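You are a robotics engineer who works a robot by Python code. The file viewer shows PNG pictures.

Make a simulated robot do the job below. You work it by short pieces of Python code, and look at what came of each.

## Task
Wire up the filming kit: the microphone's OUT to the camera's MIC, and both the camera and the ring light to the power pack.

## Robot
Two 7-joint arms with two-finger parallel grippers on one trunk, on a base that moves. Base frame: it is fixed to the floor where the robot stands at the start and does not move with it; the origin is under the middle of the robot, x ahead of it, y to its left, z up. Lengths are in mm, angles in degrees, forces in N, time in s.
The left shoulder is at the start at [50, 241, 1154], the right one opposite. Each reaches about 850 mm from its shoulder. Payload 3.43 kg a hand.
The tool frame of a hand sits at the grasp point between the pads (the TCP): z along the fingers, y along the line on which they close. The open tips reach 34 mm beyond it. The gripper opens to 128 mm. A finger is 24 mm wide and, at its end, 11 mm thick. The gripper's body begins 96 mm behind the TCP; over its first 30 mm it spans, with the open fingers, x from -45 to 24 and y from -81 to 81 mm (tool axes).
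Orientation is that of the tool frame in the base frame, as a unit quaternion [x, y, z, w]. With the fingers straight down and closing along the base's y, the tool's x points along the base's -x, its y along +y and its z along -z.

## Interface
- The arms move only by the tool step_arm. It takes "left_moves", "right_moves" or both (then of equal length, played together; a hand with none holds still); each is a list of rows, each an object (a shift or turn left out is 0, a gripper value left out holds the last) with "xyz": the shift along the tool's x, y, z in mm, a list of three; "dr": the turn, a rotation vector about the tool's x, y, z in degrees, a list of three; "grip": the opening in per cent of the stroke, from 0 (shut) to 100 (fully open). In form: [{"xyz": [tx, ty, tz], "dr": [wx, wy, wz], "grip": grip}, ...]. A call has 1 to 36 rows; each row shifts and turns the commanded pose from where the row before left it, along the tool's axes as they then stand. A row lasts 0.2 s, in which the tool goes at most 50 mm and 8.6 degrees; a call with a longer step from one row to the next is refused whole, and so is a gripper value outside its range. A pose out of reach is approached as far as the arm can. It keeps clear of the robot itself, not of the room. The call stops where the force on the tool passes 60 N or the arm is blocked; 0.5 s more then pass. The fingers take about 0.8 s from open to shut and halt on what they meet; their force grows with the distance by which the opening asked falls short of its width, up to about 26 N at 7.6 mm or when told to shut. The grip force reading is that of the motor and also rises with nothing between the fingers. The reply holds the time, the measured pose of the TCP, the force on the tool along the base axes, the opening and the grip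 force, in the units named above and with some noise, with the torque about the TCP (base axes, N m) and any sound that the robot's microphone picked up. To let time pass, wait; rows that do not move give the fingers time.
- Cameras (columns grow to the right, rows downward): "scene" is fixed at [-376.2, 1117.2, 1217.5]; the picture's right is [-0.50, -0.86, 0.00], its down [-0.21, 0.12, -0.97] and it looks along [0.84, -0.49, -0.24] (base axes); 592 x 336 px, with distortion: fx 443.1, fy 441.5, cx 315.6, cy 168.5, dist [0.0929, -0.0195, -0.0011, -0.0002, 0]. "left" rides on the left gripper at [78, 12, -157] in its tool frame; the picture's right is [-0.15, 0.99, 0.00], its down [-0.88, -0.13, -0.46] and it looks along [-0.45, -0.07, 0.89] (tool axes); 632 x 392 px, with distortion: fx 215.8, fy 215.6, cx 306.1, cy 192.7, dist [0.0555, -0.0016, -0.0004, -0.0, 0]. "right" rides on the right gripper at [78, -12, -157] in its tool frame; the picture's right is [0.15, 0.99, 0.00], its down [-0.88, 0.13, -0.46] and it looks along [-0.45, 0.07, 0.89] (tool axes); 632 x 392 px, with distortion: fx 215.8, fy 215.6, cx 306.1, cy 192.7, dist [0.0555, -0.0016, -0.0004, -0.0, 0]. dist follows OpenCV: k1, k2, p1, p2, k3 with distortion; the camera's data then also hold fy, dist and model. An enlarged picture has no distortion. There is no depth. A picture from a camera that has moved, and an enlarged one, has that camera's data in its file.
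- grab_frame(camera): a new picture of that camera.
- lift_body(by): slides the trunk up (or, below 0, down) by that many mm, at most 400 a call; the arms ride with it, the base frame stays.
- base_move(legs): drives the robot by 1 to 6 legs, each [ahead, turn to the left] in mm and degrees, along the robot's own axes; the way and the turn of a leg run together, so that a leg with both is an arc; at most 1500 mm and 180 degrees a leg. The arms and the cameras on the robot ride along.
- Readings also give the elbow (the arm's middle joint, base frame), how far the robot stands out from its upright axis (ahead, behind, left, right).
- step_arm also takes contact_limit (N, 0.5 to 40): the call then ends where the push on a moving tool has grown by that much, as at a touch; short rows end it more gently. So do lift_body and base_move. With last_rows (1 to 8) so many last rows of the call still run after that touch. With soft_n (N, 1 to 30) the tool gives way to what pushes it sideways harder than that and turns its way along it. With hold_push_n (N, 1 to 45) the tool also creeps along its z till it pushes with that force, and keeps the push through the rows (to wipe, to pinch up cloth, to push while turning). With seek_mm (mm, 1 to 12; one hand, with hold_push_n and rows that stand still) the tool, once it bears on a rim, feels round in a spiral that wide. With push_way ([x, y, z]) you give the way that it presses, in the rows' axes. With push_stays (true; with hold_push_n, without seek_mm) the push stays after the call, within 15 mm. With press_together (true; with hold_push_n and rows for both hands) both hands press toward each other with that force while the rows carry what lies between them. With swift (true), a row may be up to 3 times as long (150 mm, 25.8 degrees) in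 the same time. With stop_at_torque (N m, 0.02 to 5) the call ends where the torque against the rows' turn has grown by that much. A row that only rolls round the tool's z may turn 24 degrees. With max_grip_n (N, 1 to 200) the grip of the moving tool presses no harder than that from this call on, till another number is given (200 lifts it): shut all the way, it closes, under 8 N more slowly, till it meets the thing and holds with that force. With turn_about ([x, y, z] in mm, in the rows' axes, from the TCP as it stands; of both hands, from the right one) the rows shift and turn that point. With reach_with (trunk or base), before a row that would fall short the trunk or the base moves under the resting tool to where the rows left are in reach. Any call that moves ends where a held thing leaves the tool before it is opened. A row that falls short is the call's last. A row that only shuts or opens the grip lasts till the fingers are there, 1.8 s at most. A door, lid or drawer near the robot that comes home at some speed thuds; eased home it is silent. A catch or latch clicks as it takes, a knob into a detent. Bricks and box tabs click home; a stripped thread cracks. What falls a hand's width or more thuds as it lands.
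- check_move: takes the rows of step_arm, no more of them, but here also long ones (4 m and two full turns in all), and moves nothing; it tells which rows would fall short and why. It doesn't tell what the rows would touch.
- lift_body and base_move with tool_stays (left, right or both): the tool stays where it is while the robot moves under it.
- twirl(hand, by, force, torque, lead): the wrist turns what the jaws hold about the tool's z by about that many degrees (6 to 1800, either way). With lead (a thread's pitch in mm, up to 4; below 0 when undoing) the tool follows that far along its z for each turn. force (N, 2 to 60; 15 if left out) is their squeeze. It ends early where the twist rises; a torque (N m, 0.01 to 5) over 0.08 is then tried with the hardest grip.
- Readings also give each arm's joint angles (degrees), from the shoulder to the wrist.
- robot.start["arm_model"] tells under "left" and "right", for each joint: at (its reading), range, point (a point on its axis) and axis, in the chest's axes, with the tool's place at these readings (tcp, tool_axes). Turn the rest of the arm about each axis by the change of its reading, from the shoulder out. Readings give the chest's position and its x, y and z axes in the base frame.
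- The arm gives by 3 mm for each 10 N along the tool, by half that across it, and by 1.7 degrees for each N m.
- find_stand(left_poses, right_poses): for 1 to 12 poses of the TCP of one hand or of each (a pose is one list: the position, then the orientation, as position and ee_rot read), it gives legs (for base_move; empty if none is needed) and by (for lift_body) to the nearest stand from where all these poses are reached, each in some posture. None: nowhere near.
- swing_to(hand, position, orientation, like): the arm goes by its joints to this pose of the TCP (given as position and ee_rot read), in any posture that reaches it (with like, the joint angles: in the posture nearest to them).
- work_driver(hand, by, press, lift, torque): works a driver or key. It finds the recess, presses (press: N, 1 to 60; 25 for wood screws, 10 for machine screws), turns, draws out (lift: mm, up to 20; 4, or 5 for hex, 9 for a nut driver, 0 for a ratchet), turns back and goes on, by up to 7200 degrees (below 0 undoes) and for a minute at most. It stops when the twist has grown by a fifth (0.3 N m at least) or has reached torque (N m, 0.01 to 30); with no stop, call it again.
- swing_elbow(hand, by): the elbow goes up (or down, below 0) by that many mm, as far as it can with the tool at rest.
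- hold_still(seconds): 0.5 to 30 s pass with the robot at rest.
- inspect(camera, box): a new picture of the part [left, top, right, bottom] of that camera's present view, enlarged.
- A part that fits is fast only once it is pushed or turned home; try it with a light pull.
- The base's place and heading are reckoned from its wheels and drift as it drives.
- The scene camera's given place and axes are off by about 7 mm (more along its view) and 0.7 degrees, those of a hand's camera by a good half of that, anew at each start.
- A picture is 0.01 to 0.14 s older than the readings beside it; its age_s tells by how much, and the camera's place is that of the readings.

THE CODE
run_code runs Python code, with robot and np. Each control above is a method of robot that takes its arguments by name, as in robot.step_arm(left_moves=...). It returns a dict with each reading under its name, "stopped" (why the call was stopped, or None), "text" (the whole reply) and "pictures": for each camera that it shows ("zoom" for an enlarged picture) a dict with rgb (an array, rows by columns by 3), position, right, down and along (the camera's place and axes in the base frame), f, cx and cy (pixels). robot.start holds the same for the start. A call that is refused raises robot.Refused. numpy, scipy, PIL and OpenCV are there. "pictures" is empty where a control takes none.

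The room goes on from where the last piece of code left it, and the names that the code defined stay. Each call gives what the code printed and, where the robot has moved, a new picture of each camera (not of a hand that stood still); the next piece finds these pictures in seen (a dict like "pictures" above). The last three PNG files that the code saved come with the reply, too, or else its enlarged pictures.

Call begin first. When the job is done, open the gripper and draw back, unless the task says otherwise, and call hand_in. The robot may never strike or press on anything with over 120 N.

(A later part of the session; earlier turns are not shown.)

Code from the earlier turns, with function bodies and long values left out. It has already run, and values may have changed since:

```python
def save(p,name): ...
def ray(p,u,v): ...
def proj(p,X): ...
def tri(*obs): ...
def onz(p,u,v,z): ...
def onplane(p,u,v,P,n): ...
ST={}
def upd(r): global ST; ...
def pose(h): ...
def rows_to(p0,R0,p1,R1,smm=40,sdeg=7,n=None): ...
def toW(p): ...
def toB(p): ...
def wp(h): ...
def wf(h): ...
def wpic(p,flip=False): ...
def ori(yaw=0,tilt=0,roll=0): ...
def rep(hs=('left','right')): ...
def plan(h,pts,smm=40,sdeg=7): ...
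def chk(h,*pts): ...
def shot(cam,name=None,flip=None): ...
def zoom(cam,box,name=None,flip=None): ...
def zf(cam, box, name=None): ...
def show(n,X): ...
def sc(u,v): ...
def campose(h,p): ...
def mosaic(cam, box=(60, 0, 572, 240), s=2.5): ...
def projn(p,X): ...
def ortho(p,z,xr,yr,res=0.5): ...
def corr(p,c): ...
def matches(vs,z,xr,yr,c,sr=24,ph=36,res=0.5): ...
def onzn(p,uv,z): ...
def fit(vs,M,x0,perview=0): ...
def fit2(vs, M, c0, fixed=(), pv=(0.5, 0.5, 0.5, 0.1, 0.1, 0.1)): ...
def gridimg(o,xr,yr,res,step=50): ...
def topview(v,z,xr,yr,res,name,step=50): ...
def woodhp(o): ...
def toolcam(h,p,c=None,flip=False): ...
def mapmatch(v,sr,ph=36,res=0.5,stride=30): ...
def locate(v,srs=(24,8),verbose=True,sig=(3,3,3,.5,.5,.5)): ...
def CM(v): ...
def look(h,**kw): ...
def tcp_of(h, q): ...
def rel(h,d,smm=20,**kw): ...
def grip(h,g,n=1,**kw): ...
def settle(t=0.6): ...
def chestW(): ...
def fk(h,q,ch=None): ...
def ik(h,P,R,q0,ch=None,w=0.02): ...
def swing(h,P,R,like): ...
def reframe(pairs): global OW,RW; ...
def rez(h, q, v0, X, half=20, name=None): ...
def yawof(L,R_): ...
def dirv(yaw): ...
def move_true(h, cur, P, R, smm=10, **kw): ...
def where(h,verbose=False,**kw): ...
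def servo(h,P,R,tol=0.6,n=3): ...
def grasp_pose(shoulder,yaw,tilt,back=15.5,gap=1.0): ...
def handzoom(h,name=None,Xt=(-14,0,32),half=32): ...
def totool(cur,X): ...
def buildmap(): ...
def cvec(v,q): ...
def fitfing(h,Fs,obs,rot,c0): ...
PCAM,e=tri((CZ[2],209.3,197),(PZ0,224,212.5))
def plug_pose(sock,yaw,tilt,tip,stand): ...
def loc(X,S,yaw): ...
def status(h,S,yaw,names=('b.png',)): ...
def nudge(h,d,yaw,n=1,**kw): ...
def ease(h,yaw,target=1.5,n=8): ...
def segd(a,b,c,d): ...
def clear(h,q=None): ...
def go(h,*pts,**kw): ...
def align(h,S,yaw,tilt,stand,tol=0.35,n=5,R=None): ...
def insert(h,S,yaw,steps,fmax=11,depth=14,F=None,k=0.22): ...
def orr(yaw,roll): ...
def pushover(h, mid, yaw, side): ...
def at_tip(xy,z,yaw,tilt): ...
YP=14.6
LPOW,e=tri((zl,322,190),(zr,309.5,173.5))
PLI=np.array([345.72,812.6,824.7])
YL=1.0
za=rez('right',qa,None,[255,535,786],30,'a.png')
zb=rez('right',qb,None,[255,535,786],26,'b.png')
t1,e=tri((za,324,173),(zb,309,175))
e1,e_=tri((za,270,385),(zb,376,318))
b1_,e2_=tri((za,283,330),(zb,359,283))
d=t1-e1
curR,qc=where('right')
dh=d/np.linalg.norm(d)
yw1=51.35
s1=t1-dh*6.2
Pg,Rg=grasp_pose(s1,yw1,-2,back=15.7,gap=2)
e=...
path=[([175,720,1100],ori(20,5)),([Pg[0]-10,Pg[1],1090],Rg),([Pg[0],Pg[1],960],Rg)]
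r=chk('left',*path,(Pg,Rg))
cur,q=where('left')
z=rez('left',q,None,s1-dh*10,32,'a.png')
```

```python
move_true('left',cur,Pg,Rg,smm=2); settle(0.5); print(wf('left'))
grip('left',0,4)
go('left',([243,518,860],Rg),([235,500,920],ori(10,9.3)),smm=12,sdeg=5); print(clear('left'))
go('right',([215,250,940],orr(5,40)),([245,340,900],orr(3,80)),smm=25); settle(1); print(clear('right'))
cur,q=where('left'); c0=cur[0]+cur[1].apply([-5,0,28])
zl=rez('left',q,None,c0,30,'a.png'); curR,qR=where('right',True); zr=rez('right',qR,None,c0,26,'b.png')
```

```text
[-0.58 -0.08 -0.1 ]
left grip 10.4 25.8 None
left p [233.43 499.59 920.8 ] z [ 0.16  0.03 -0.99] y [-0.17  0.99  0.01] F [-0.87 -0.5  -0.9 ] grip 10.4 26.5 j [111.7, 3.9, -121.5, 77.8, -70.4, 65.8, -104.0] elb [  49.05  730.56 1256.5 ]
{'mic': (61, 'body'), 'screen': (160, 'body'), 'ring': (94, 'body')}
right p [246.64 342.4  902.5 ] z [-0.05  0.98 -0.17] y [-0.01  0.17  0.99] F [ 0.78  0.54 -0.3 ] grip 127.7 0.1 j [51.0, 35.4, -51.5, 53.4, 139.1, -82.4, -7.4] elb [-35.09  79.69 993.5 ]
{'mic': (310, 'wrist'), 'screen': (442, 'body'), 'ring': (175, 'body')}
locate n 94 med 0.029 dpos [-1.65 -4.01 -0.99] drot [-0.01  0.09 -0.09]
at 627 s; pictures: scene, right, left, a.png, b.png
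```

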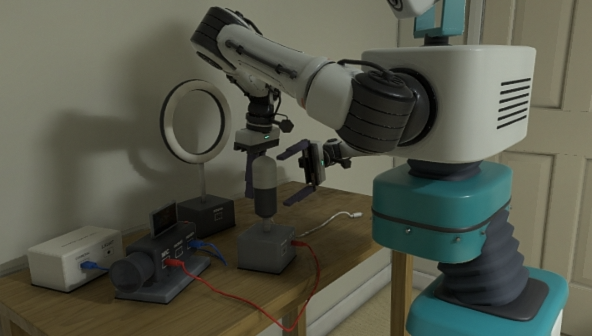

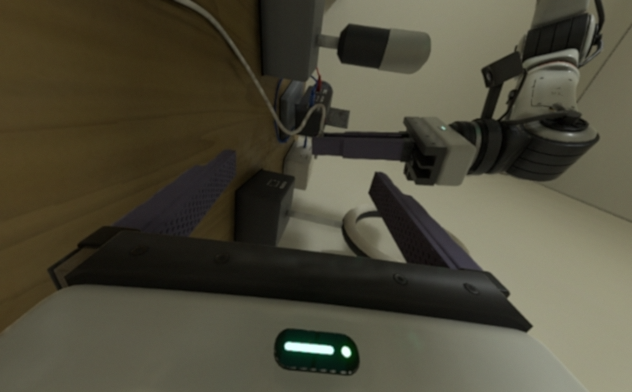

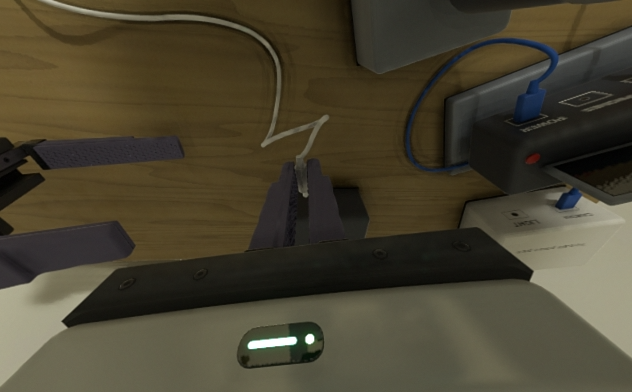

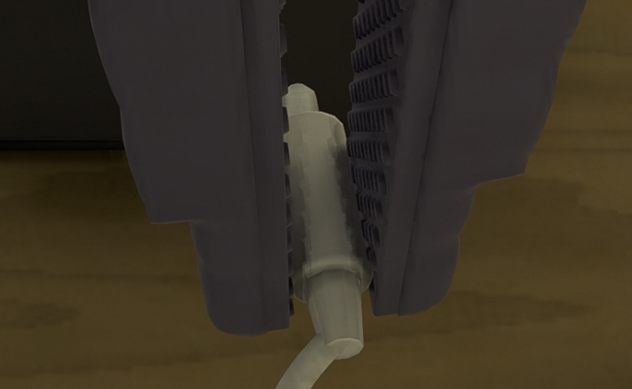

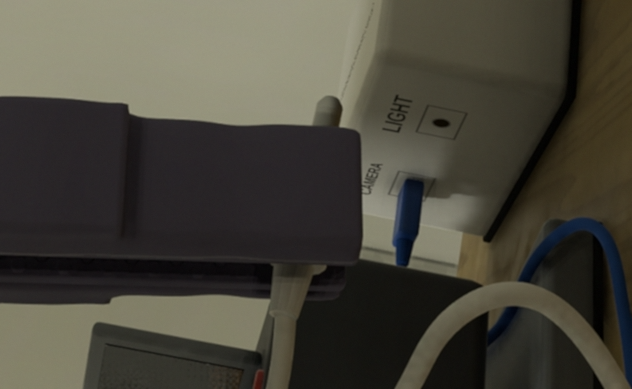

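```python
tc,e=tri((zl,300,100),(zr,328.5,109)); en,e2=tri((zl,345,348),(zr,284,316)); a_,b_=totool(cur,tc),totool(cur,en); print(a_,e,b_,e2)
ad=(a_-b_)/np.linalg.norm(a_-b_); TW=np.degrees(np.arctan2(ad[2],-ad[0])); print(ad,TW,np.linalg.norm(a_-b_))
TIP=a_+ad*2.6; print(TIP)
go('right',([215,250,950],orr(5,40)),([170,150,980],ori(10,5)))
P,R=plug_pose(PLI,YP,TW,TIP,12); print(P)
for P_ in (P,P+dirv(YP)*22):
    q_,e=ik('left',P_,R,np.array([100,40,-110,70,-85,75,-140.])); print(q_,round(e,2),clear('left',q_))
path=[([265,580,940],ori(10,TW)),([295,700,935],R),([P[0],P[1]+5,930],R)]
r=chk('left',*path,(P,R),(P+dirv(YP)*22,R))
```

```text
[-22.09  -0.35  30.67] [0.1, 0.1] [19.4  -0.41 21.96] [0.1, 0.1]
[-0.98  0.    0.21] 11.859346228594573 42.39266762123899
[-24.64  -0.34  31.21]
right p [171.18 149.09 980.4 ] z [ 0.08  0.01 -1.  ] y [-0.17  0.98  0.  ] F [ 0.5  -0.11 -0.7 ] grip 127.7 0.0 j [82.6, 62.5, -69.2, 102.1, 87.2, -100.3, 28.0] elb [ -83.8   -19.97 1140.1 ]
[304.48 802.21 850.18]
[  94.8    42.05 -111.95   74.92  -90.74   64.92 -130.72] 0.0 {'mic': (156, 'cam'), 'screen': (17, 'cam'), 'ring': (115, 'body')}
[  93.51   38.83 -111.11   67.23  -88.47   65.04 -135.51] 0.0 {'mic': (170, 'cam'), 'screen': (19, 'cam'), 'ring': (111, 'body')}
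left every row is in reach
at 630 s; pictures: scene, right
```

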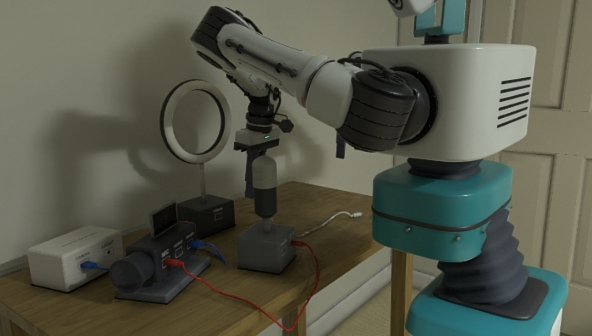

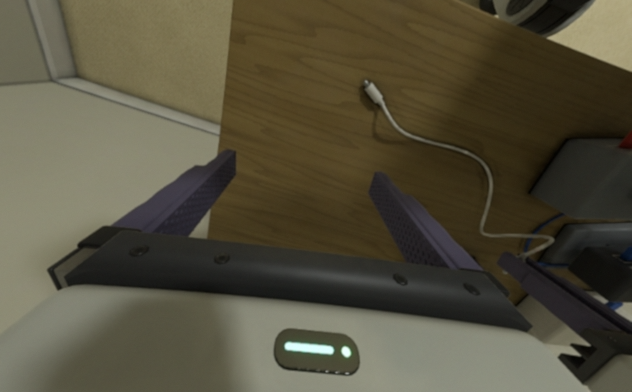

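```python
TW=11.0; P,R=plug_pose(PLI,YP,TW,TIP,12)
path=[([265,580,945],ori(10,TW)),([295,700,935],R),([P[0],P[1]+5,930],R)]
for w in path:
    q_,e=ik('left',np.array(w[0],float),w[1],np.array(ST['left_joint angles'])); c_=clear('left',q_); print(c_)
    if min(v[0] for v in c_.values())<15: print('too close'); break
    go('left',w,smm=12,sdeg=5)
settle(); cur,q=where('left',True); t=loc(cur[0]+cur[1].apply(TIP),PLI,YP); print(t)
r=nudge('left',[-11-t[0],-t[1],-t[2]+30],YP,n=8,contact_limit=4); print(clear('left'))
cur,q=where('left'); t=loc(cur[0]+cur[1].apply(TIP),PLI,YP); print(t); save(q,'a.png')
zoom('scene',[70,150,220,270],'b.png',False);
```

```text
{'mic': (44, 'cam'), 'screen': (112, 'body'), 'ring': (76, 'wrist')}
left p [266.6  579.81 944.5 ] z [ 0.19  0.03 -0.98] y [-0.18  0.98 -0.  ] F [-0.1   0.26  0.3 ] grip 10.4 25.8 j [113.9, 15.5, -122.3, 81.0, -72.5, 66.1, -111.4] elb [  39.67  794.34 1262.7 ]
{'mic': (89, 'cam'), 'screen': (69, 'wrist'), 'ring': (37, 'body')}
left p [295.59 699.7  935.6 ] z [ 0.18  0.05 -0.98] y [-0.25  0.97 -0.  ] F [ 0.26 -0.66 -0.5 ] grip 10.4 26.2 j [112.9, 29.1, -124.5, 79.4, -75.0, 66.7, -121.1] elb [  21.5   863.76 1249.7 ]
{'mic': (175, 'cam'), 'screen': (77, 'wrist'), 'ring': (101, 'body')}
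left p [304.04 806.22 928.3 ] z [ 0.18  0.05 -0.98] y [-0.25  0.97 -0.  ] F [ 0.01 -0.22  0.4 ] grip 10.4 26.1 j [111.5, 40.5, -124.8, 75.9, -76.6, 67.1, -134.8] elb [  -7.5   918.34 1228.9 ]
locate n 158 med 0.03 dpos [-1.61 -6.74 -0.69] drot [0.   0.11 0.01]
[-16.    -1.01  77.59]
nudge [np.float64(4.999004576831075), np.float64(1.0069294555867545), np.float64(-47.59233445071368)] F [ 0.3 -0.2 -0.2] []
{'mic': (167, 'cam'), 'screen': (44, 'wrist'), 'ring': (110, 'body')}
[-9.92 -1.63 30.18]
at 641 s; pictures: scene, left, a.png, b.png
```

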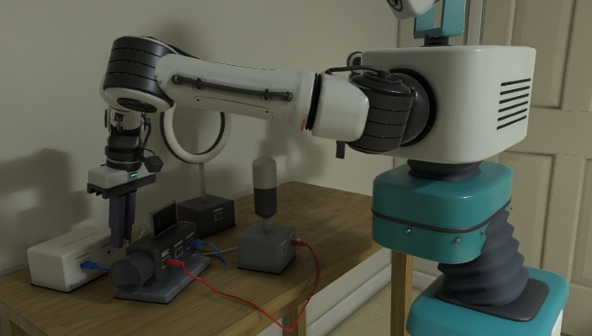

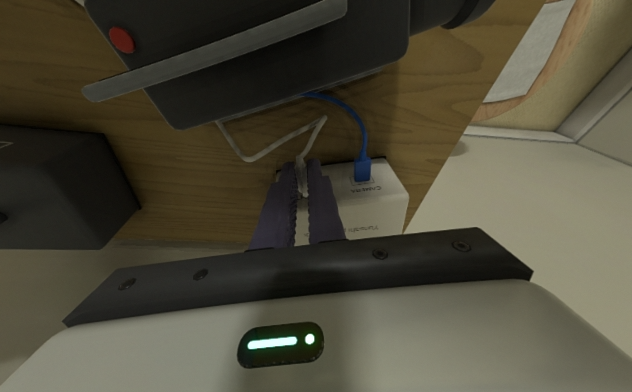

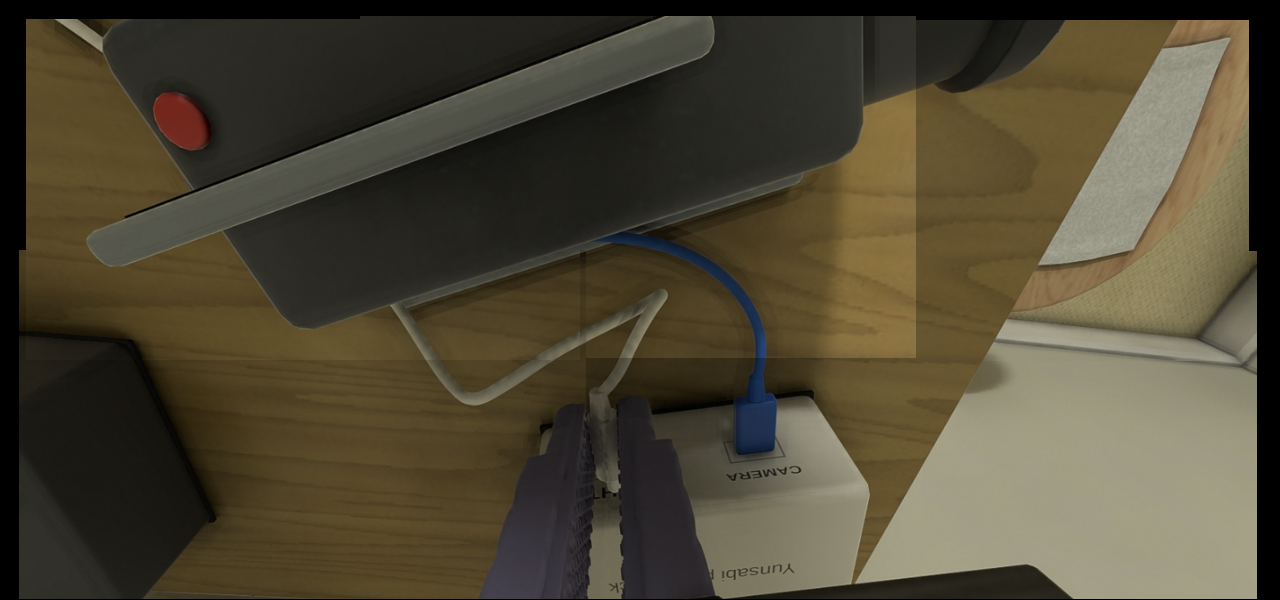

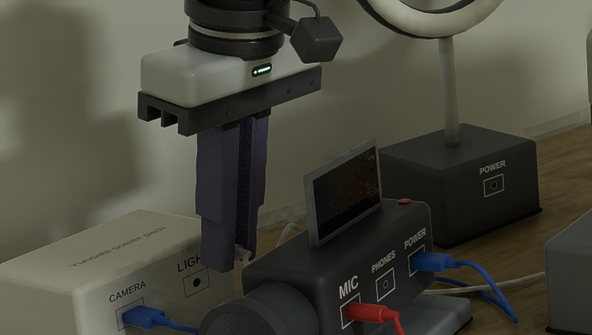

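```python
r=nudge('left',[0,-t[1],-t[2]+1.5],YP,n=8,contact_limit=4); print(clear('left'))
cur,q=where('left',True)
if not r['stopped']:
    cur,q=align('left',PLI,YP,TW,3,tol=0.35)
z=rez('left',q,None,PLI-dirv(YP)*10,24,'a.png'); print(projn(z,PLI)[0],projn(z,cur[0]+cur[1].apply(a_))[0])
```

```text
nudge [0, np.float64(1.6275762882389593), np.float64(-28.678377547448008)] F [-0.2 -0.   0. ] []
{'mic': (167, 'cam'), 'screen': (22, 'cam'), 'ring': (119, 'body')}
locate n 93 med 0.018 dpos [-1.52 -5.91  0.36] drot [-0.06  0.05 -0.04]
tip [-9.6   1.57  3.86] rot [ 0.01  0.09 -0.01]
nudge [ 6.6  -1.57 -3.86] F [-0.   0.  -0.3] []
tip [-3.15 -0.39 -0.45] rot [ 0.02  0.06 -0.01]
nudge [0.12 0.31 0.36] F [-0.1 -0.2 -0.5] []
tip [-2.25  0.03 -0.48] rot [ 0.02  0.08 -0.02]
nudge [-0.6  -0.02  0.39] F [-0.4 -0.4 -0.1] []
tip [-3.34  0.41 -0.64] rot [ 0.01  0.08 -0.02]
nudge [ 0.27 -0.32  0.51] F [ 0.2 -0.1 -0.1] []
tip [-3.4   0.36 -0.68] rot [-0.    0.08 -0.02]
nudge [ 0.32 -0.29  0.55] F [ 0.1  0.1 -0.4] []
tip [-2.98 -0.55  0.3 ] rot [ 0.02  0.08 -0.01]
[305.9  131.47] [316.6  164.57]
at 649 s; pictures: scene, left, a.png
```

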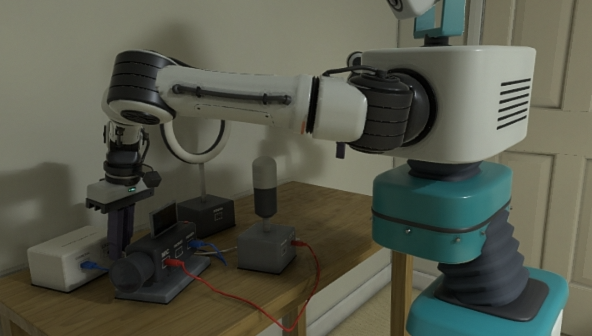

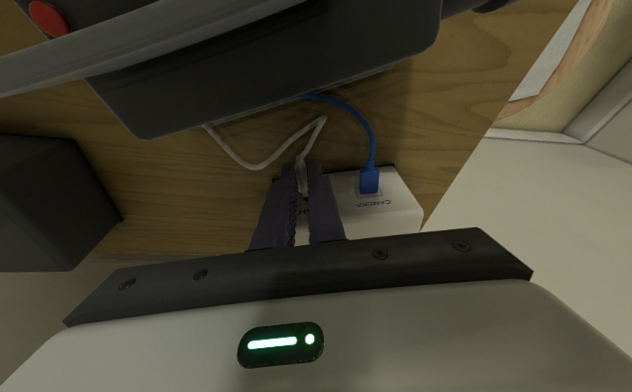

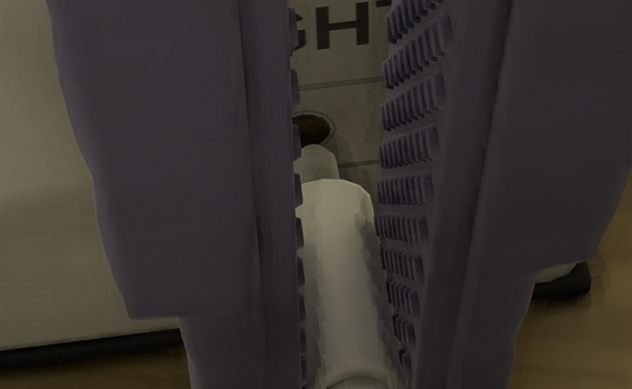

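```python
cur,q,z=insert('left',PLI,YP,[2,2,2,2,2,2,2,1.5,1.5,1.5,1.5],depth=9.5,F=[0,1.5,-0.5])
```

```text
nudge [2, 0.33, -0.11] F [-0.1  0.3 -0.1] []
   tip [-0.83 -0.73  1.22]
nudge [2, 0.07, -0.01] F [-0.6 -0.4 -1.3] []
   tip [0.51 0.06 0.59]
nudge [2, -0.08, -0.29] F [-3.   0.8 -2.5] []
   tip [2.49 0.06 0.51]
nudge [2, 0.18, -0.54] F [-4.6  1.  -0.5] []
   tip [3.82 0.05 0.42]
nudge [2, 0.22, -0.11] F [-7.   0.6  1.5] []
   tip [4.64 0.02 0.38]
nudge [2, 0.14, 0.34] F [-9.5 -0.3  1.9] []
   tip [5.53 0.04 0.4 ]
nudge [2, -0.06, 0.41] F [-8.6 -0.5  0.3] ['heard: snap']
   tip [ 8.47 -0.03  0.33]
nudge [1.5, -0.1, 0.07] F [-8.  -0.2  0.5] []
   tip [ 8.5  -0.02  0.32]
nudge [1.5, -0.05, 0.11] F [-8.   0.7  0.6] []
   tip [9.72 0.02 0.27]
nudge [1.5, 0.15, 0.13] F [-8.5 -1.1 -1. ] []
   tip [ 9.77 -0.01  0.29]
nudge [1.5, -0.24, -0.22] F [-13.4  -0.2   1.8] []
   tip [ 9.88 -0.07  0.26]
at 665 s; pictures: scene, left, a.png
```

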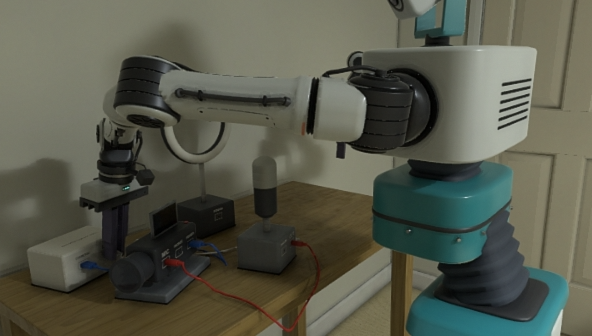

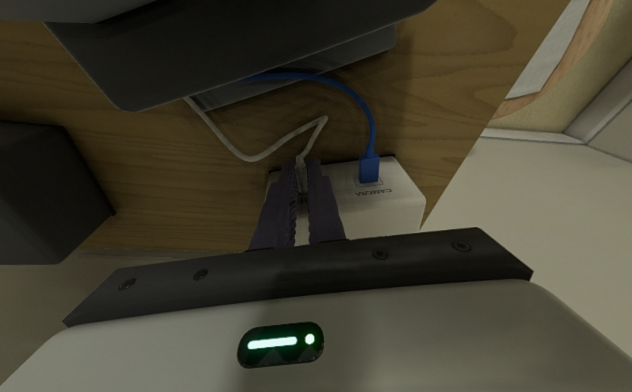

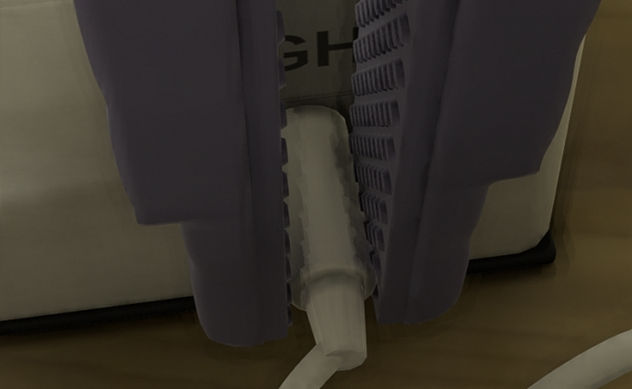

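```python
ease('left',YP,n=10); cur,q=where('left'); print(loc(cur[0]+cur[1].apply(TIP),PLI,YP))
grip('left',19,2)
rel('left',[-4,-1,50],smm=10); go('left',([300,815,965],ori(15,8)),grip=100); settle(1)
cur,q=where('left',True); za=rez('left',q,None,(PCAM+PLI)/2-dirv(YP)*20,42,'a.png')
go('left',([200,780,1070],ori(15,8)))
go('right',([190,330,930],ori(0,5))); settle()
curR,qa=where('right',True); topview(qa,786,(20,380),(160,700),0.5,'b.png')
```

```text
nudge [-1.3, 0, 0] F [-10.6  -0.9   1. ] []
nudge [-1.3, 0, 0] F [-9.2 -0.5  0.6] []
nudge [-1.3, 0, 0] F [-7.2 -0.8  1.6] []
nudge [-1.3, 0, 0] F [-4.8 -1.2 -0.6] []
nudge [-1.3, 0, 0] F [-0.4 -1.2 -1.2] []
nudge [-1.3, 0, 0] F [ 3.3 -2.3 -2.7] []
[ 9.95 -0.04  0.35]
left grip 24.4 0.1 None
left p [320.76 814.49 900.1 ] z [ 0.19  0.05 -0.98] y [-0.25  0.97  0.  ] F [-0.66 -0.26  0.3 ] grip 24.4 0.0 j [104.7, 39.1, -120.5, 69.8, -79.3, 66.4, -137.6] elb [   6.64  908.46 1207.6 ]
left p [301.58 815.44 964.8 ] z [ 0.13  0.04 -0.99] y [-0.26  0.96 -0.  ] F [-0.22  0.75  0.  ] grip 127.8 0.1 j [111.0, 41.0, -117.9, 71.1, -75.8, 76.6, -138.6] elb [  -5.91  919.51 1230.4 ]
locate n 153 med 0.027 dpos [-2.58 -6.8  -1.15] drot [-0.03  0.14  0.13]
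left p [ 201.66  779.47 1071.2 ] z [ 0.14  0.04 -0.99] y [-0.26  0.96 -0.  ] F [ 0.52 -0.55  0.2 ] grip 127.8 0.1 j [129.6, 49.5, -116.5, 95.1, -71.8, 88.4, -124.2] elb [ -68.97  951.84 1283.2 ]
right p [190.45 333.24 929.9 ] z [ 0.09 -0.   -1.  ] y [-0.  1. -0.] F [-1.09  0.25  0.3 ] grip 127.7 0.1 j [80.9, 35.5, -75.6, 99.6, 79.4, -97.9, 61.5] elb [  12.26   79.7  1113.9 ]
locate n 365 med 0.02 dpos [-0.03 -0.88 -0.58] drot [-0.1  -0.05  0.08]
at 680 s; pictures: scene, right, left, a.png, b.png
```

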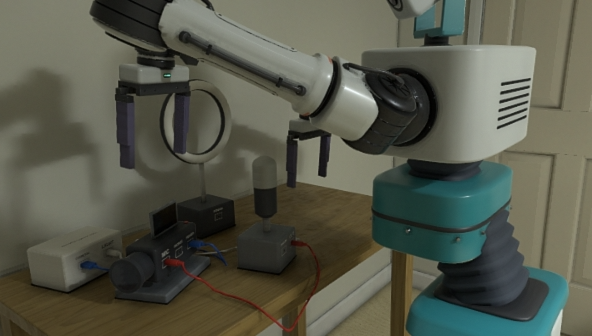

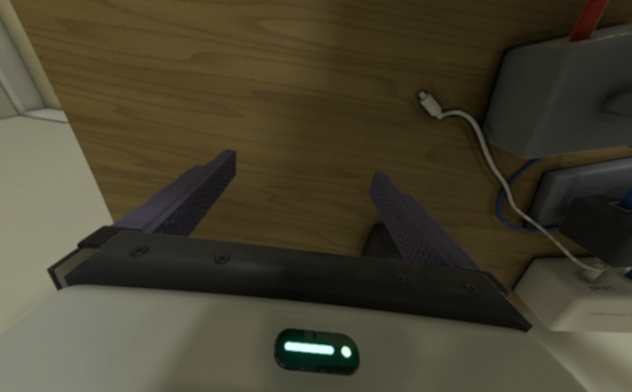

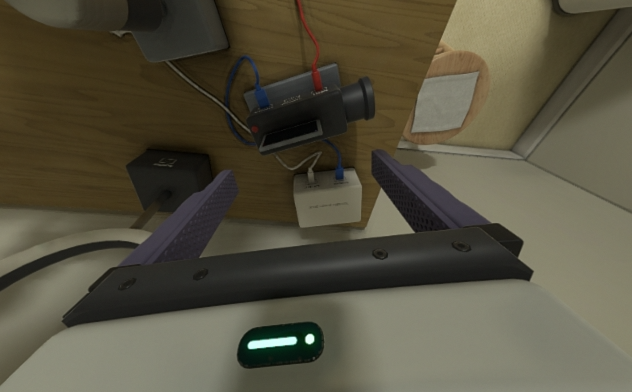

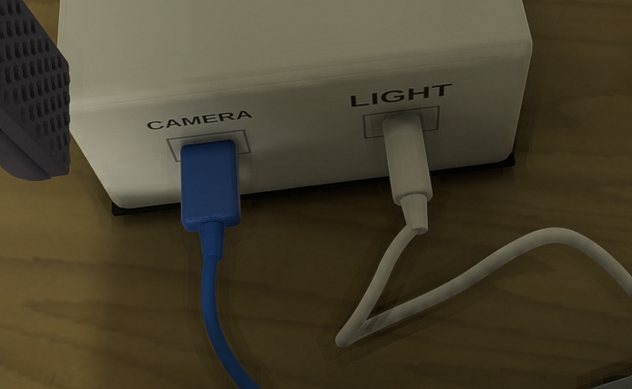

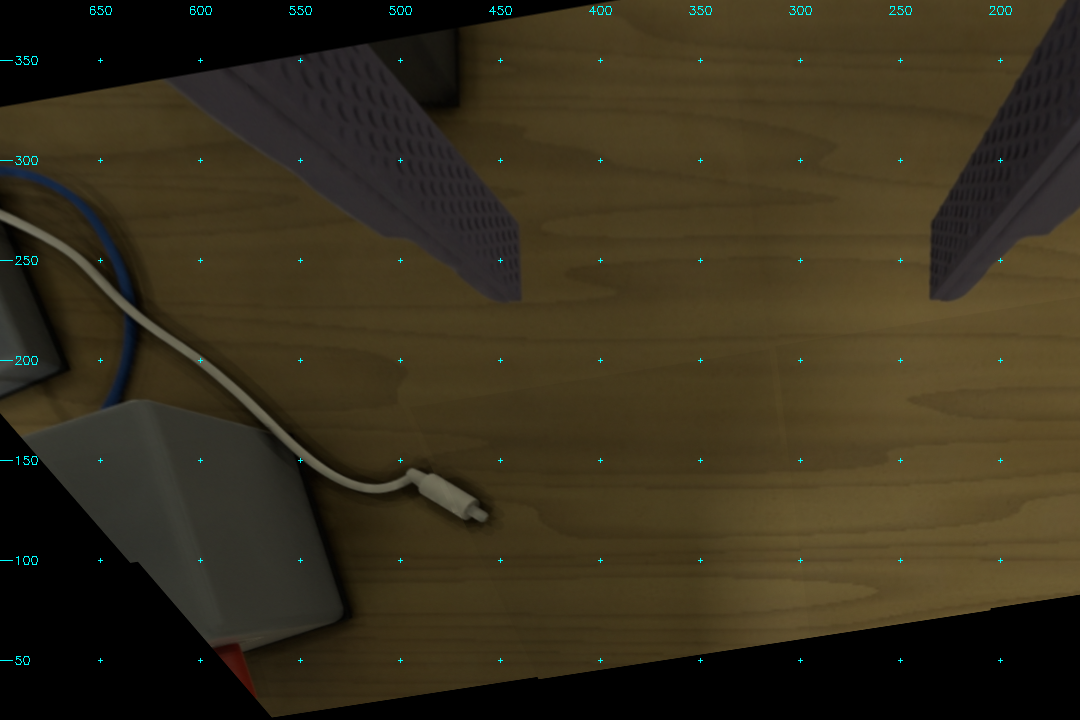

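```python
za=rez('right',qa,None,[132,475,786],24,'a.png')
go('right',([125,440,880],ori(62,10))); settle(); print(clear('right'))
curR,qb=where('right',True); zb=rez('right',qb,None,[132,475,786],26,'b.png')
```

```text
right p [125.   440.28 878.  ] z [ 0.09  0.15 -0.98] y [-0.88  0.47 -0.01] F [ 0.09 -0.04  0.5 ] grip 127.7 0.1 j [75.8, 28.5, -81.3, 109.4, 75.5, -86.2, 17.1] elb [  26.51  117.66 1083.4 ]
{'mic': (69, 'body'), 'screen': (270, 'wrist'), 'ring': (168, 'body')}
locate n 197 med 0.021 dpos [ 0.4  -1.57  0.51] drot [-0.05 -0.08  0.05]
at 683 s; pictures: scene, right, a.png, b.png
```

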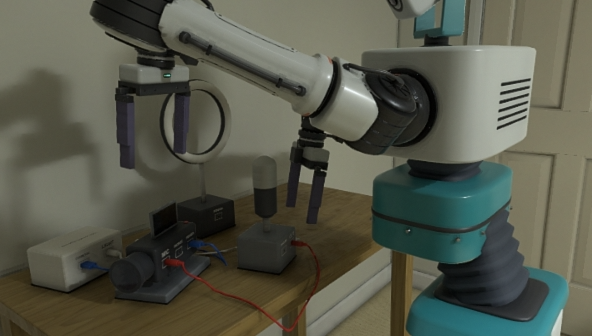

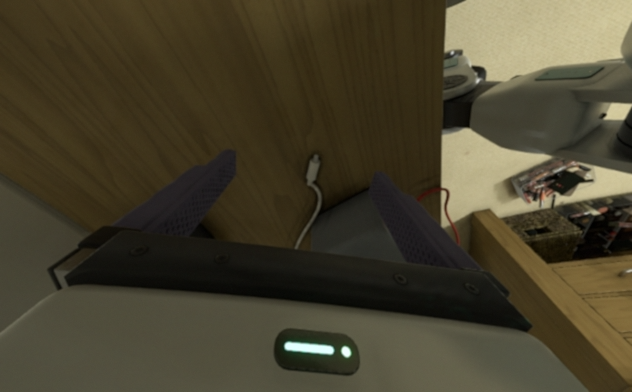

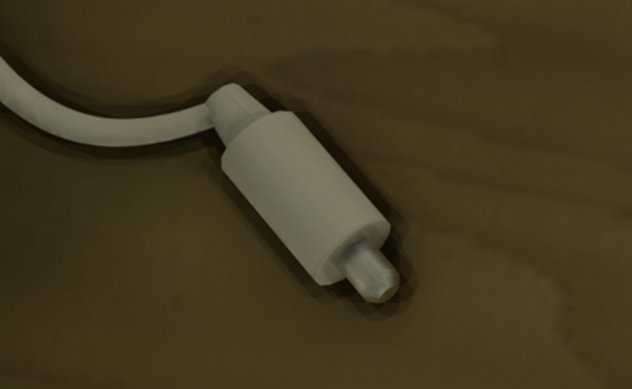

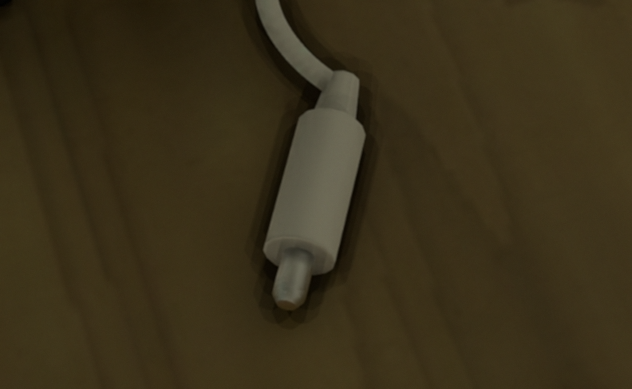

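```python
t2,e=tri((za,377,282),(zb,290,293)); e2,e_=tri((za,222,95),(zb,345,78)); d=t2-e2; dh=d/np.linalg.norm(d); yw2=np.degrees(np.arctan2(d[1],d[0])); print(t2,e,e2,e_,yw2,np.degrees(np.arcsin(dh[2])))
cen=t2-dh*19.5
Pw,Rw=grasp_pose(cen,yw2+180,8,back=0,gap=2); print(Pw)
pts=[at_tip((150,455),812,yw2+180,8),at_tip((200,445),812,110,8),at_tip((235,440),808,155,8)]
r=chk('right',(Pw+[0,0,35],Rw),(Pw,Rw),*pts)
for P_,R_ in pts:
    q_,e=ik('right',P_,R_,np.array(ST['right_joint angles'])); print(q_,round(e,2),clear('right',q_))
go('right',(Pw+[0,0,35],Rw),grip=17); settle()
cur,q=servo('right',Pw+[0,0,14],Rw,tol=1.0,n=2); print(clear('right'))
move_true('right',cur,Pw+[0,0,0.3],Rw,smm=3,contact_limit=5); settle(0.5)
cur,q=where('right'); print(cur[0]-Pw,wf('right')); rez('right',q,None,cen,32,'a.png')
```

```text
[122.43 460.61 783.26] [0.2, 0.2] [144.4  496.12 784.92] [0.1, 0.1] -121.75412842106445 -2.2708441642073476
[130.19 473.15 817.34]
right every row is in reach
[ 73.86  23.85 -83.66 100.56  73.12 -84.69  17.01] 0.0 {'mic': (49, 'body'), 'screen': (241, 'body'), 'ring': (148, 'body')}
[ 75.83  19.49 -82.22  80.61  82.52 -85.57 -50.46] 0.02 {'mic': (110, 'wrist'), 'screen': (232, 'body'), 'ring': (81, 'body')}
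[  77.64    9.9   -82.34   59.79   84.42  -90.77 -106.2 ] 0.04 {'mic': (127, 'body'), 'screen': (205, 'body'), 'ring': (10, 'cam')}
right p [130.67 473.98 854.4 ] z [ 0.07  0.12 -0.99] y [-0.85  0.52  0.  ] F [-0.18  0.08  0.2 ] grip 21.2 0.0 j [74.3, 20.6, -83.5, 101.9, 73.1, -86.5, 21.2] elb [  38.79  155.59 1074.3 ]
err [ -0.32   0.82 -23.53] [ 0.13 -0.11 -0.21]
err [ 0.42  1.61 -0.43] [ 0.1  -0.13 -0.21]
err [-0.03  1.06 -0.4 ] [-0.21  0.27  0.29]
{'mic': (29, 'body'), 'screen': (228, 'wrist'), 'ring': (165, 'body')}
[-0.34 -0.21 -0.6 ] [-0.42 -0.47  0.5 ]
at 689 s; pictures: scene, right, a.png
```

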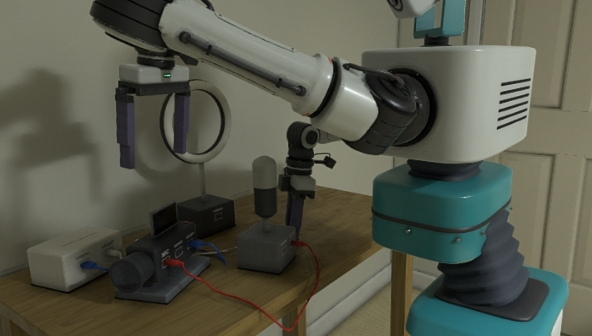

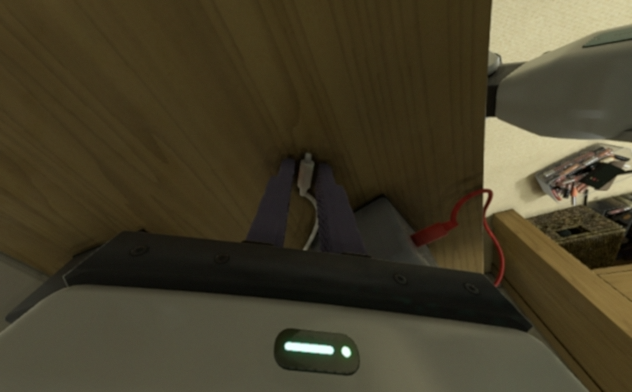

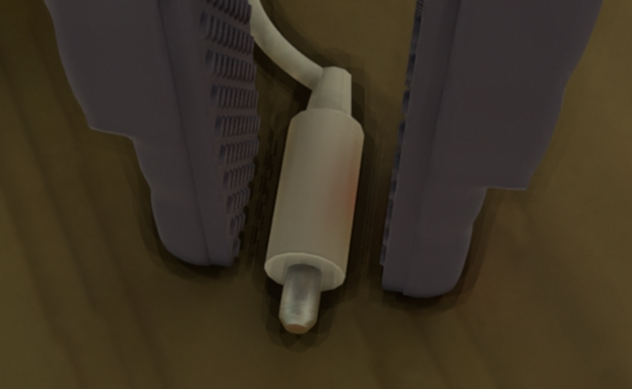

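```python
grip('right',0,4)
cur,q=where('right'); zt=(cur[0]+cur[1].apply([0,0,34]))[2]; print(zt)
pts=[at_tip((145,460),zt+18,yw2+180,8),at_tip((185,450),zt+18,105,8),at_tip((205,448),zt+12,150,8)]
q_,e=ik('right',*pts[-1],np.array(ST['right_joint angles'])); print(clear('right',q_))
go('right',*pts,smm=10,sdeg=6); settle(); print(clear('right'))
Pd,Rd=at_tip((205,448),zt+0.6,150,8)
cur,q=where('right'); move_true('right',cur,Pd,Rd,smm=3,contact_limit=3.5); settle(0.5)
grip('right',17,2); rel('right',[0,0,45],smm=10); grip('right',60,1); settle(1)
curR,qa=where('right'); za=rez('right',qa,None,[205,448,786],30,'a.png')
go('right',([190,430,900],ori(60,8)),([200,440,880],ori(-30,12)),grip=100); settle(); print(clear('right'))
curR,qb=where('right'); zb=rez('right',qb,None,[205,448,786],28,'b.png')
```

```text
right grip 10.7 25.8 None
783.0872366537495
{'mic': (103, 'body'), 'screen': (197, 'body'), 'ring': (42, 'cam')}
right p [209.12 445.82 828.4 ] z [-0.12  0.07 -0.99] y [-0.5  -0.87 -0.  ] F [ 0.01  0.54 -0.7 ] grip 10.7 26.2 j [77.3, 13.6, -85.9, 69.8, 86.1, -87.3, -94.6] elb [  53.    193.23 1084.1 ]
{'mic': (105, 'body'), 'screen': (199, 'body'), 'ring': (42, 'cam')}
right grip 21.9 0.0 None
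right p [210.95 448.3  861.1 ] z [-0.12  0.07 -0.99] y [-0.5  -0.86 -0.  ] F [-0.49 -0.12  0.5 ] grip 21.9 0.1 j [80.9, 13.5, -85.5, 70.7, 88.9, -89.7, -93.4] elb [  56.31  193.34 1102.5 ]
right grip 77.0 0.1 None
right p [199.02 440.8  879.4 ] z [ 0.18 -0.11 -0.98] y [ 0.5   0.87 -0.  ] F [ 0.39 -0.6   0.6 ] grip 128.0 0.1 j [77.8, 15.0, -82.0, 90.2, 66.4, -97.4, 101.9] elb [  52.53  186.8  1090.6 ]
{'mic': (48, 'cam'), 'screen': (199, 'body'), 'ring': (118, 'body')}
at 709 s; pictures: scene, right, a.png, b.png
```

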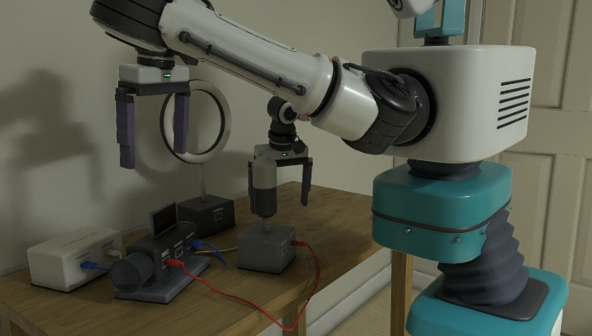

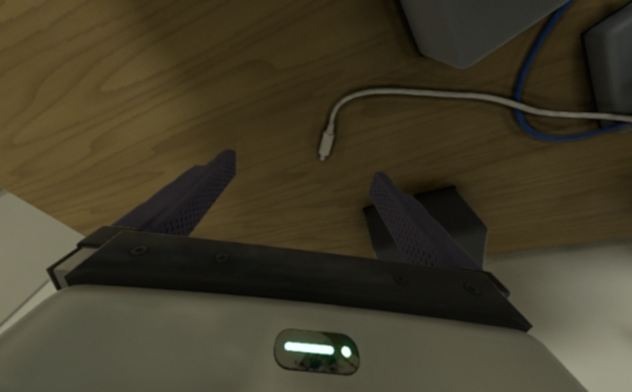

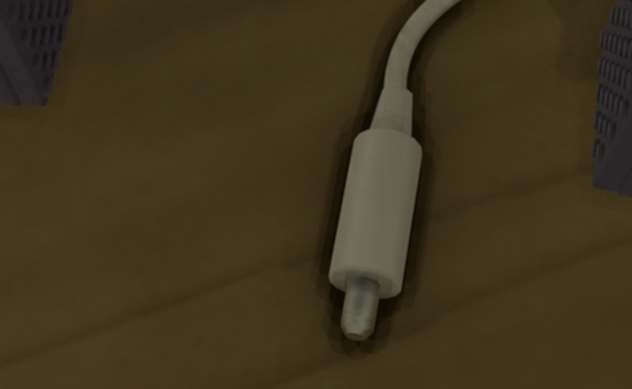

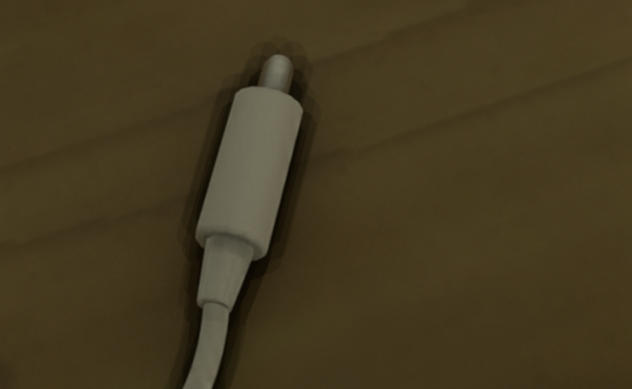

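```python
t2,e=tri((za,358,323),(zb,279,69)); e2,e_=tri((za,398,94),(zb,214,304)); d=t2-e2; dh=d/np.linalg.norm(d); yw2=np.degrees(np.arctan2(d[1],d[0])); print(t2,e,e2,e_,yw2,np.degrees(np.arcsin(dh[2])))
s2=t2-dh*6.7
Pw,Rw=grasp_pose(s2,yw2,12,back=15.3,gap=1.3); print(Pw)
go('right',(Pw+[0,0,35],Rw),grip=19); settle(); print(clear('right'))
cur,q=servo('right',Pw+[0,0,14],Rw,tol=1.0,n=2)
move_true('right',cur,Pw+[0,0,1],Rw,smm=3,contact_limit=5); settle(0.5)
cur,q=servo('right',Pw,Rw,tol=0.7,n=1); print(wf('right')); z=rez('right',q,None,s2-dh*10,32,'a.png'); print(projn(z,t2)[0])
```

```text
[228.56 445.99 786.56] [0.1, 0.1] [192.79 468.46 786.53] [0.1, 0.1] -32.144946423029374 0.04052692995598484
[203.94 461.46 817.05]
right p [205.12 461.58 851.3 ] z [ 0.18 -0.11 -0.98] y [0.53 0.85 0.  ] F [-0.16  0.39 -0.8 ] grip 23.9 0.2 j [76.3, 10.6, -84.8, 84.4, 64.5, -94.3, 104.1] elb [  54.57  204.97 1076.9 ]
{'mic': (19, 'cam'), 'screen': (173, 'body'), 'ring': (109, 'body')}
err [ -0.95   1.16 -20.71] [ 0.12  0.19 -0.16]
err [-0.51  0.48 -0.94] [-0.27 -0.14  0.35]
err [1.14 0.11 0.11] [ 0.13  0.15 -0.15]
err [ 1.14  0.2  -2.19] [ 0.12  0.13 -0.16]
err [ 0.27  1.27 -0.27] [-0.27 -0.16  0.36]
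[ 0.05 -0.13 -0.8 ]
[331.92 111.32]
at 716 s; pictures: scene, right, a.png
```

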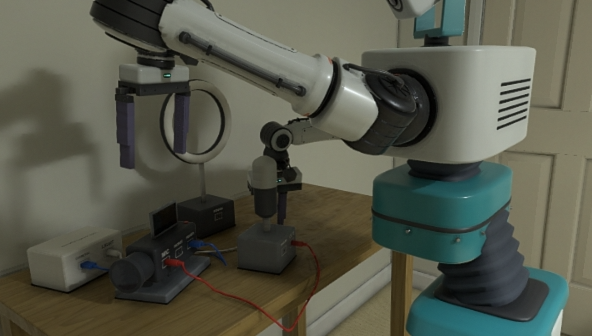

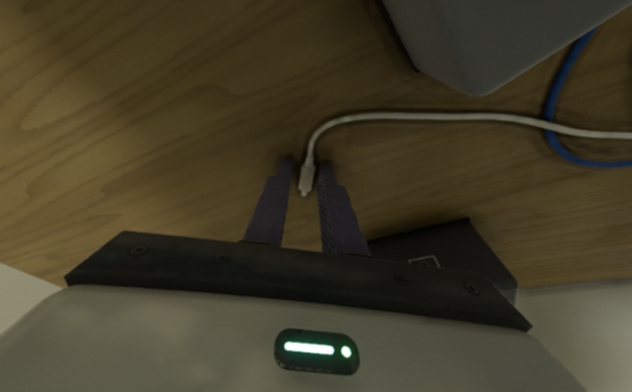

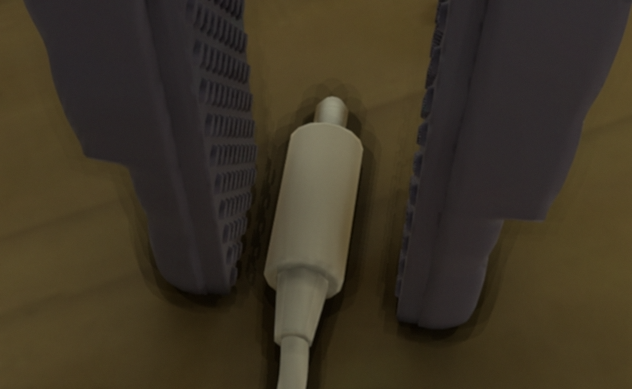

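```python
nudge('right',[0,0.9,0],yw2); grip('right',0,4)
cur1,q=where('right'); G1=rez('right',q,None,s2-dh*10,32,'c.png')
TIP=totool(cur1,t2+dh*2.6); TIP[1]=0; print(TIP)
P,R=plug_pose(LPOW,YL,12,TIP,25); print(P)
for P_ in (P,P+dirv(YL)*35):
    q_,e=ik('right',P_,R,np.array([78,5,-85,60,70,-85,55.])); print(q_,round(e,2),clear('right',q_))
path=[([215,455,850],ori(-25,12)),([255,490,858],R),(P,R)]
r=chk('right',*path,(P+dirv(YL)*36,R))
PLv,RLv=np.array([265,700,950.]),ori(-45,15)
q_,e=ik('left',PLv,RLv,np.array(ST['left_joint angles'])); print(q_,round(e,2),clear('left',q_))
if 'every row' in r['text']:
    go('right',*path,smm=12,sdeg=5); settle(); print(clear('right'))
```

```text
nudge [0, 0.9, 0] F [-0.  -0.1  0.1] []
right grip 11.1 26.1 None
[-24.1    0.    36.39]
[273.35 531.3  855.19]
[ 79.34  -2.74 -84.85  58.37  67.62 -83.09  60.03] 0.0 {'mic': (34, 'cam'), 'screen': (108, 'body'), 'ring': (64, 'wrist')}
[ 80.4   -8.62 -84.29  42.89  69.04 -80.19  50.83] 0.01 {'mic': (58, 'cam'), 'screen': (118, 'body'), 'ring': (29, 'wrist')}
right every row is in reach
[  99.45   45.98  -98.48   94.92  -89.96   72.65 -170.  ] 21.99 {'mic': (72, 'body'), 'screen': (69, 'wrist'), 'ring': (106, 'wrist')}
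right p [272.87 531.07 855.4 ] z [ 0.21  0.01 -0.98] y [-0.02  1.    0.  ] F [ 0.54 -0.01 -1.  ] grip 10.8 26.5 j [79.1, -2.2, -84.6, 59.1, 67.3, -83.0, 59.9] elb [  59.98  275.57 1091.8 ]
{'mic': (35, 'cam'), 'screen': (109, 'body'), 'ring': (65, 'wrist')}
at 723 s; pictures: scene, right, c.png
```

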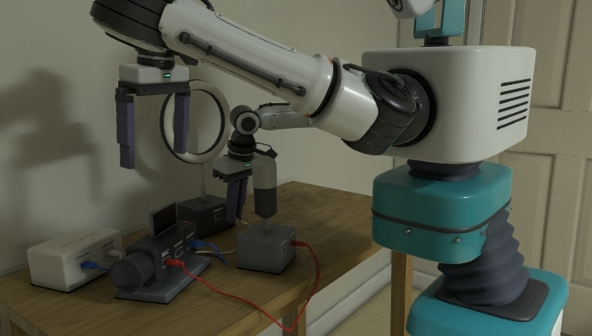

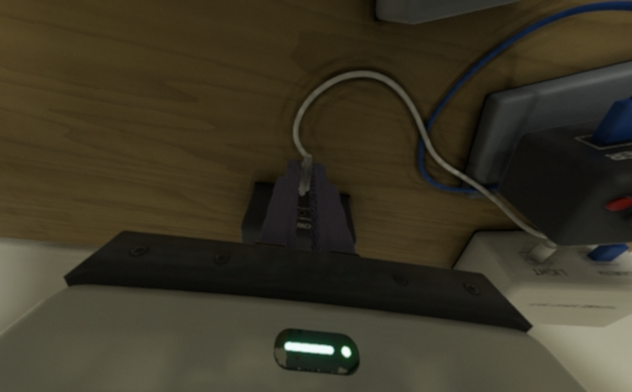

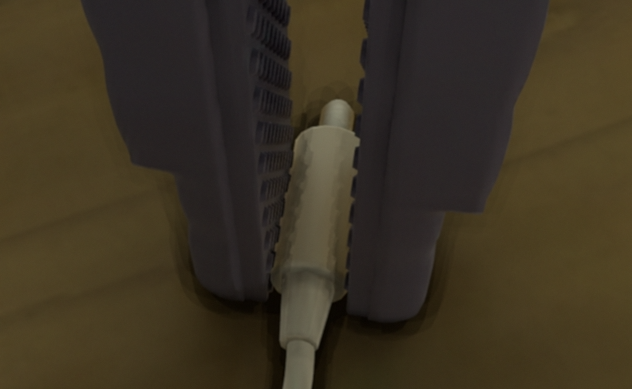

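```python
PLv,RLv=np.array([300,760,1000.]),ori(-15,10)
q_,e=ik('left',PLv,RLv,np.array(ST['left_joint angles'])); print(q_,round(e,2),clear('left',q_))
r=chk('left',(PLv,RLv))
if 'every row' in r['text']: go('left',(PLv,RLv),grip=2,smm=25); settle(1)
cur,q=align('right',LPOW,YL,12,12,tol=1.0,n=2)
curL,qL=where('left',True); zl=rez('left',qL,None,LPOW-dirv(YL)*25,20,'a.png'); zr=rez('right',q,None,LPOW-dirv(YL)*15,26,'b.png')
tcw=cur[0]+cur[1].apply(TIP)-dirv(YL)*2.6; print(projn(zl,tcw)[0],projn(zr,tcw)[0],projn(zl,LPOW)[0],projn(zr,LPOW)[0])
```

```text
[ 113.29   39.26 -113.81   74.3   -73.34   77.32 -163.45] 0.01 {'mic': (175, 'body'), 'screen': (133, 'wrist'), 'ring': (92, 'body')}
left every row is in reach
left p [295.27 758.72 995.5 ] z [ 0.16 -0.04 -0.98] y [ 0.26  0.97 -0.  ] F [-0.49  0.64 -0.3 ] grip 1.7 0.0 j [113.4, 39.6, -114.4, 75.5, -73.2, 76.8, -162.8] elb [  -6.27  912.59 1240.5 ]
tip [-25.88  -2.7    1.62] rot [ 0.04 -0.09 -0.33]
nudge [13.88  2.7  -1.62] F [ 0.2 -0.1 -0.4] []
tip [-12.22   0.36  -0.22] rot [ 0.05 -0.1  -0.33]
locate n 159 med 0.031 dpos [-1.21 -6.37 -1.19] drot [0.1  0.1  0.07]
[275.31 151.91] [311.76 191.9 ] [217.04  87.38] [329.75 109.33]
at 727 s; pictures: scene, right, left, a.png, b.png
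```

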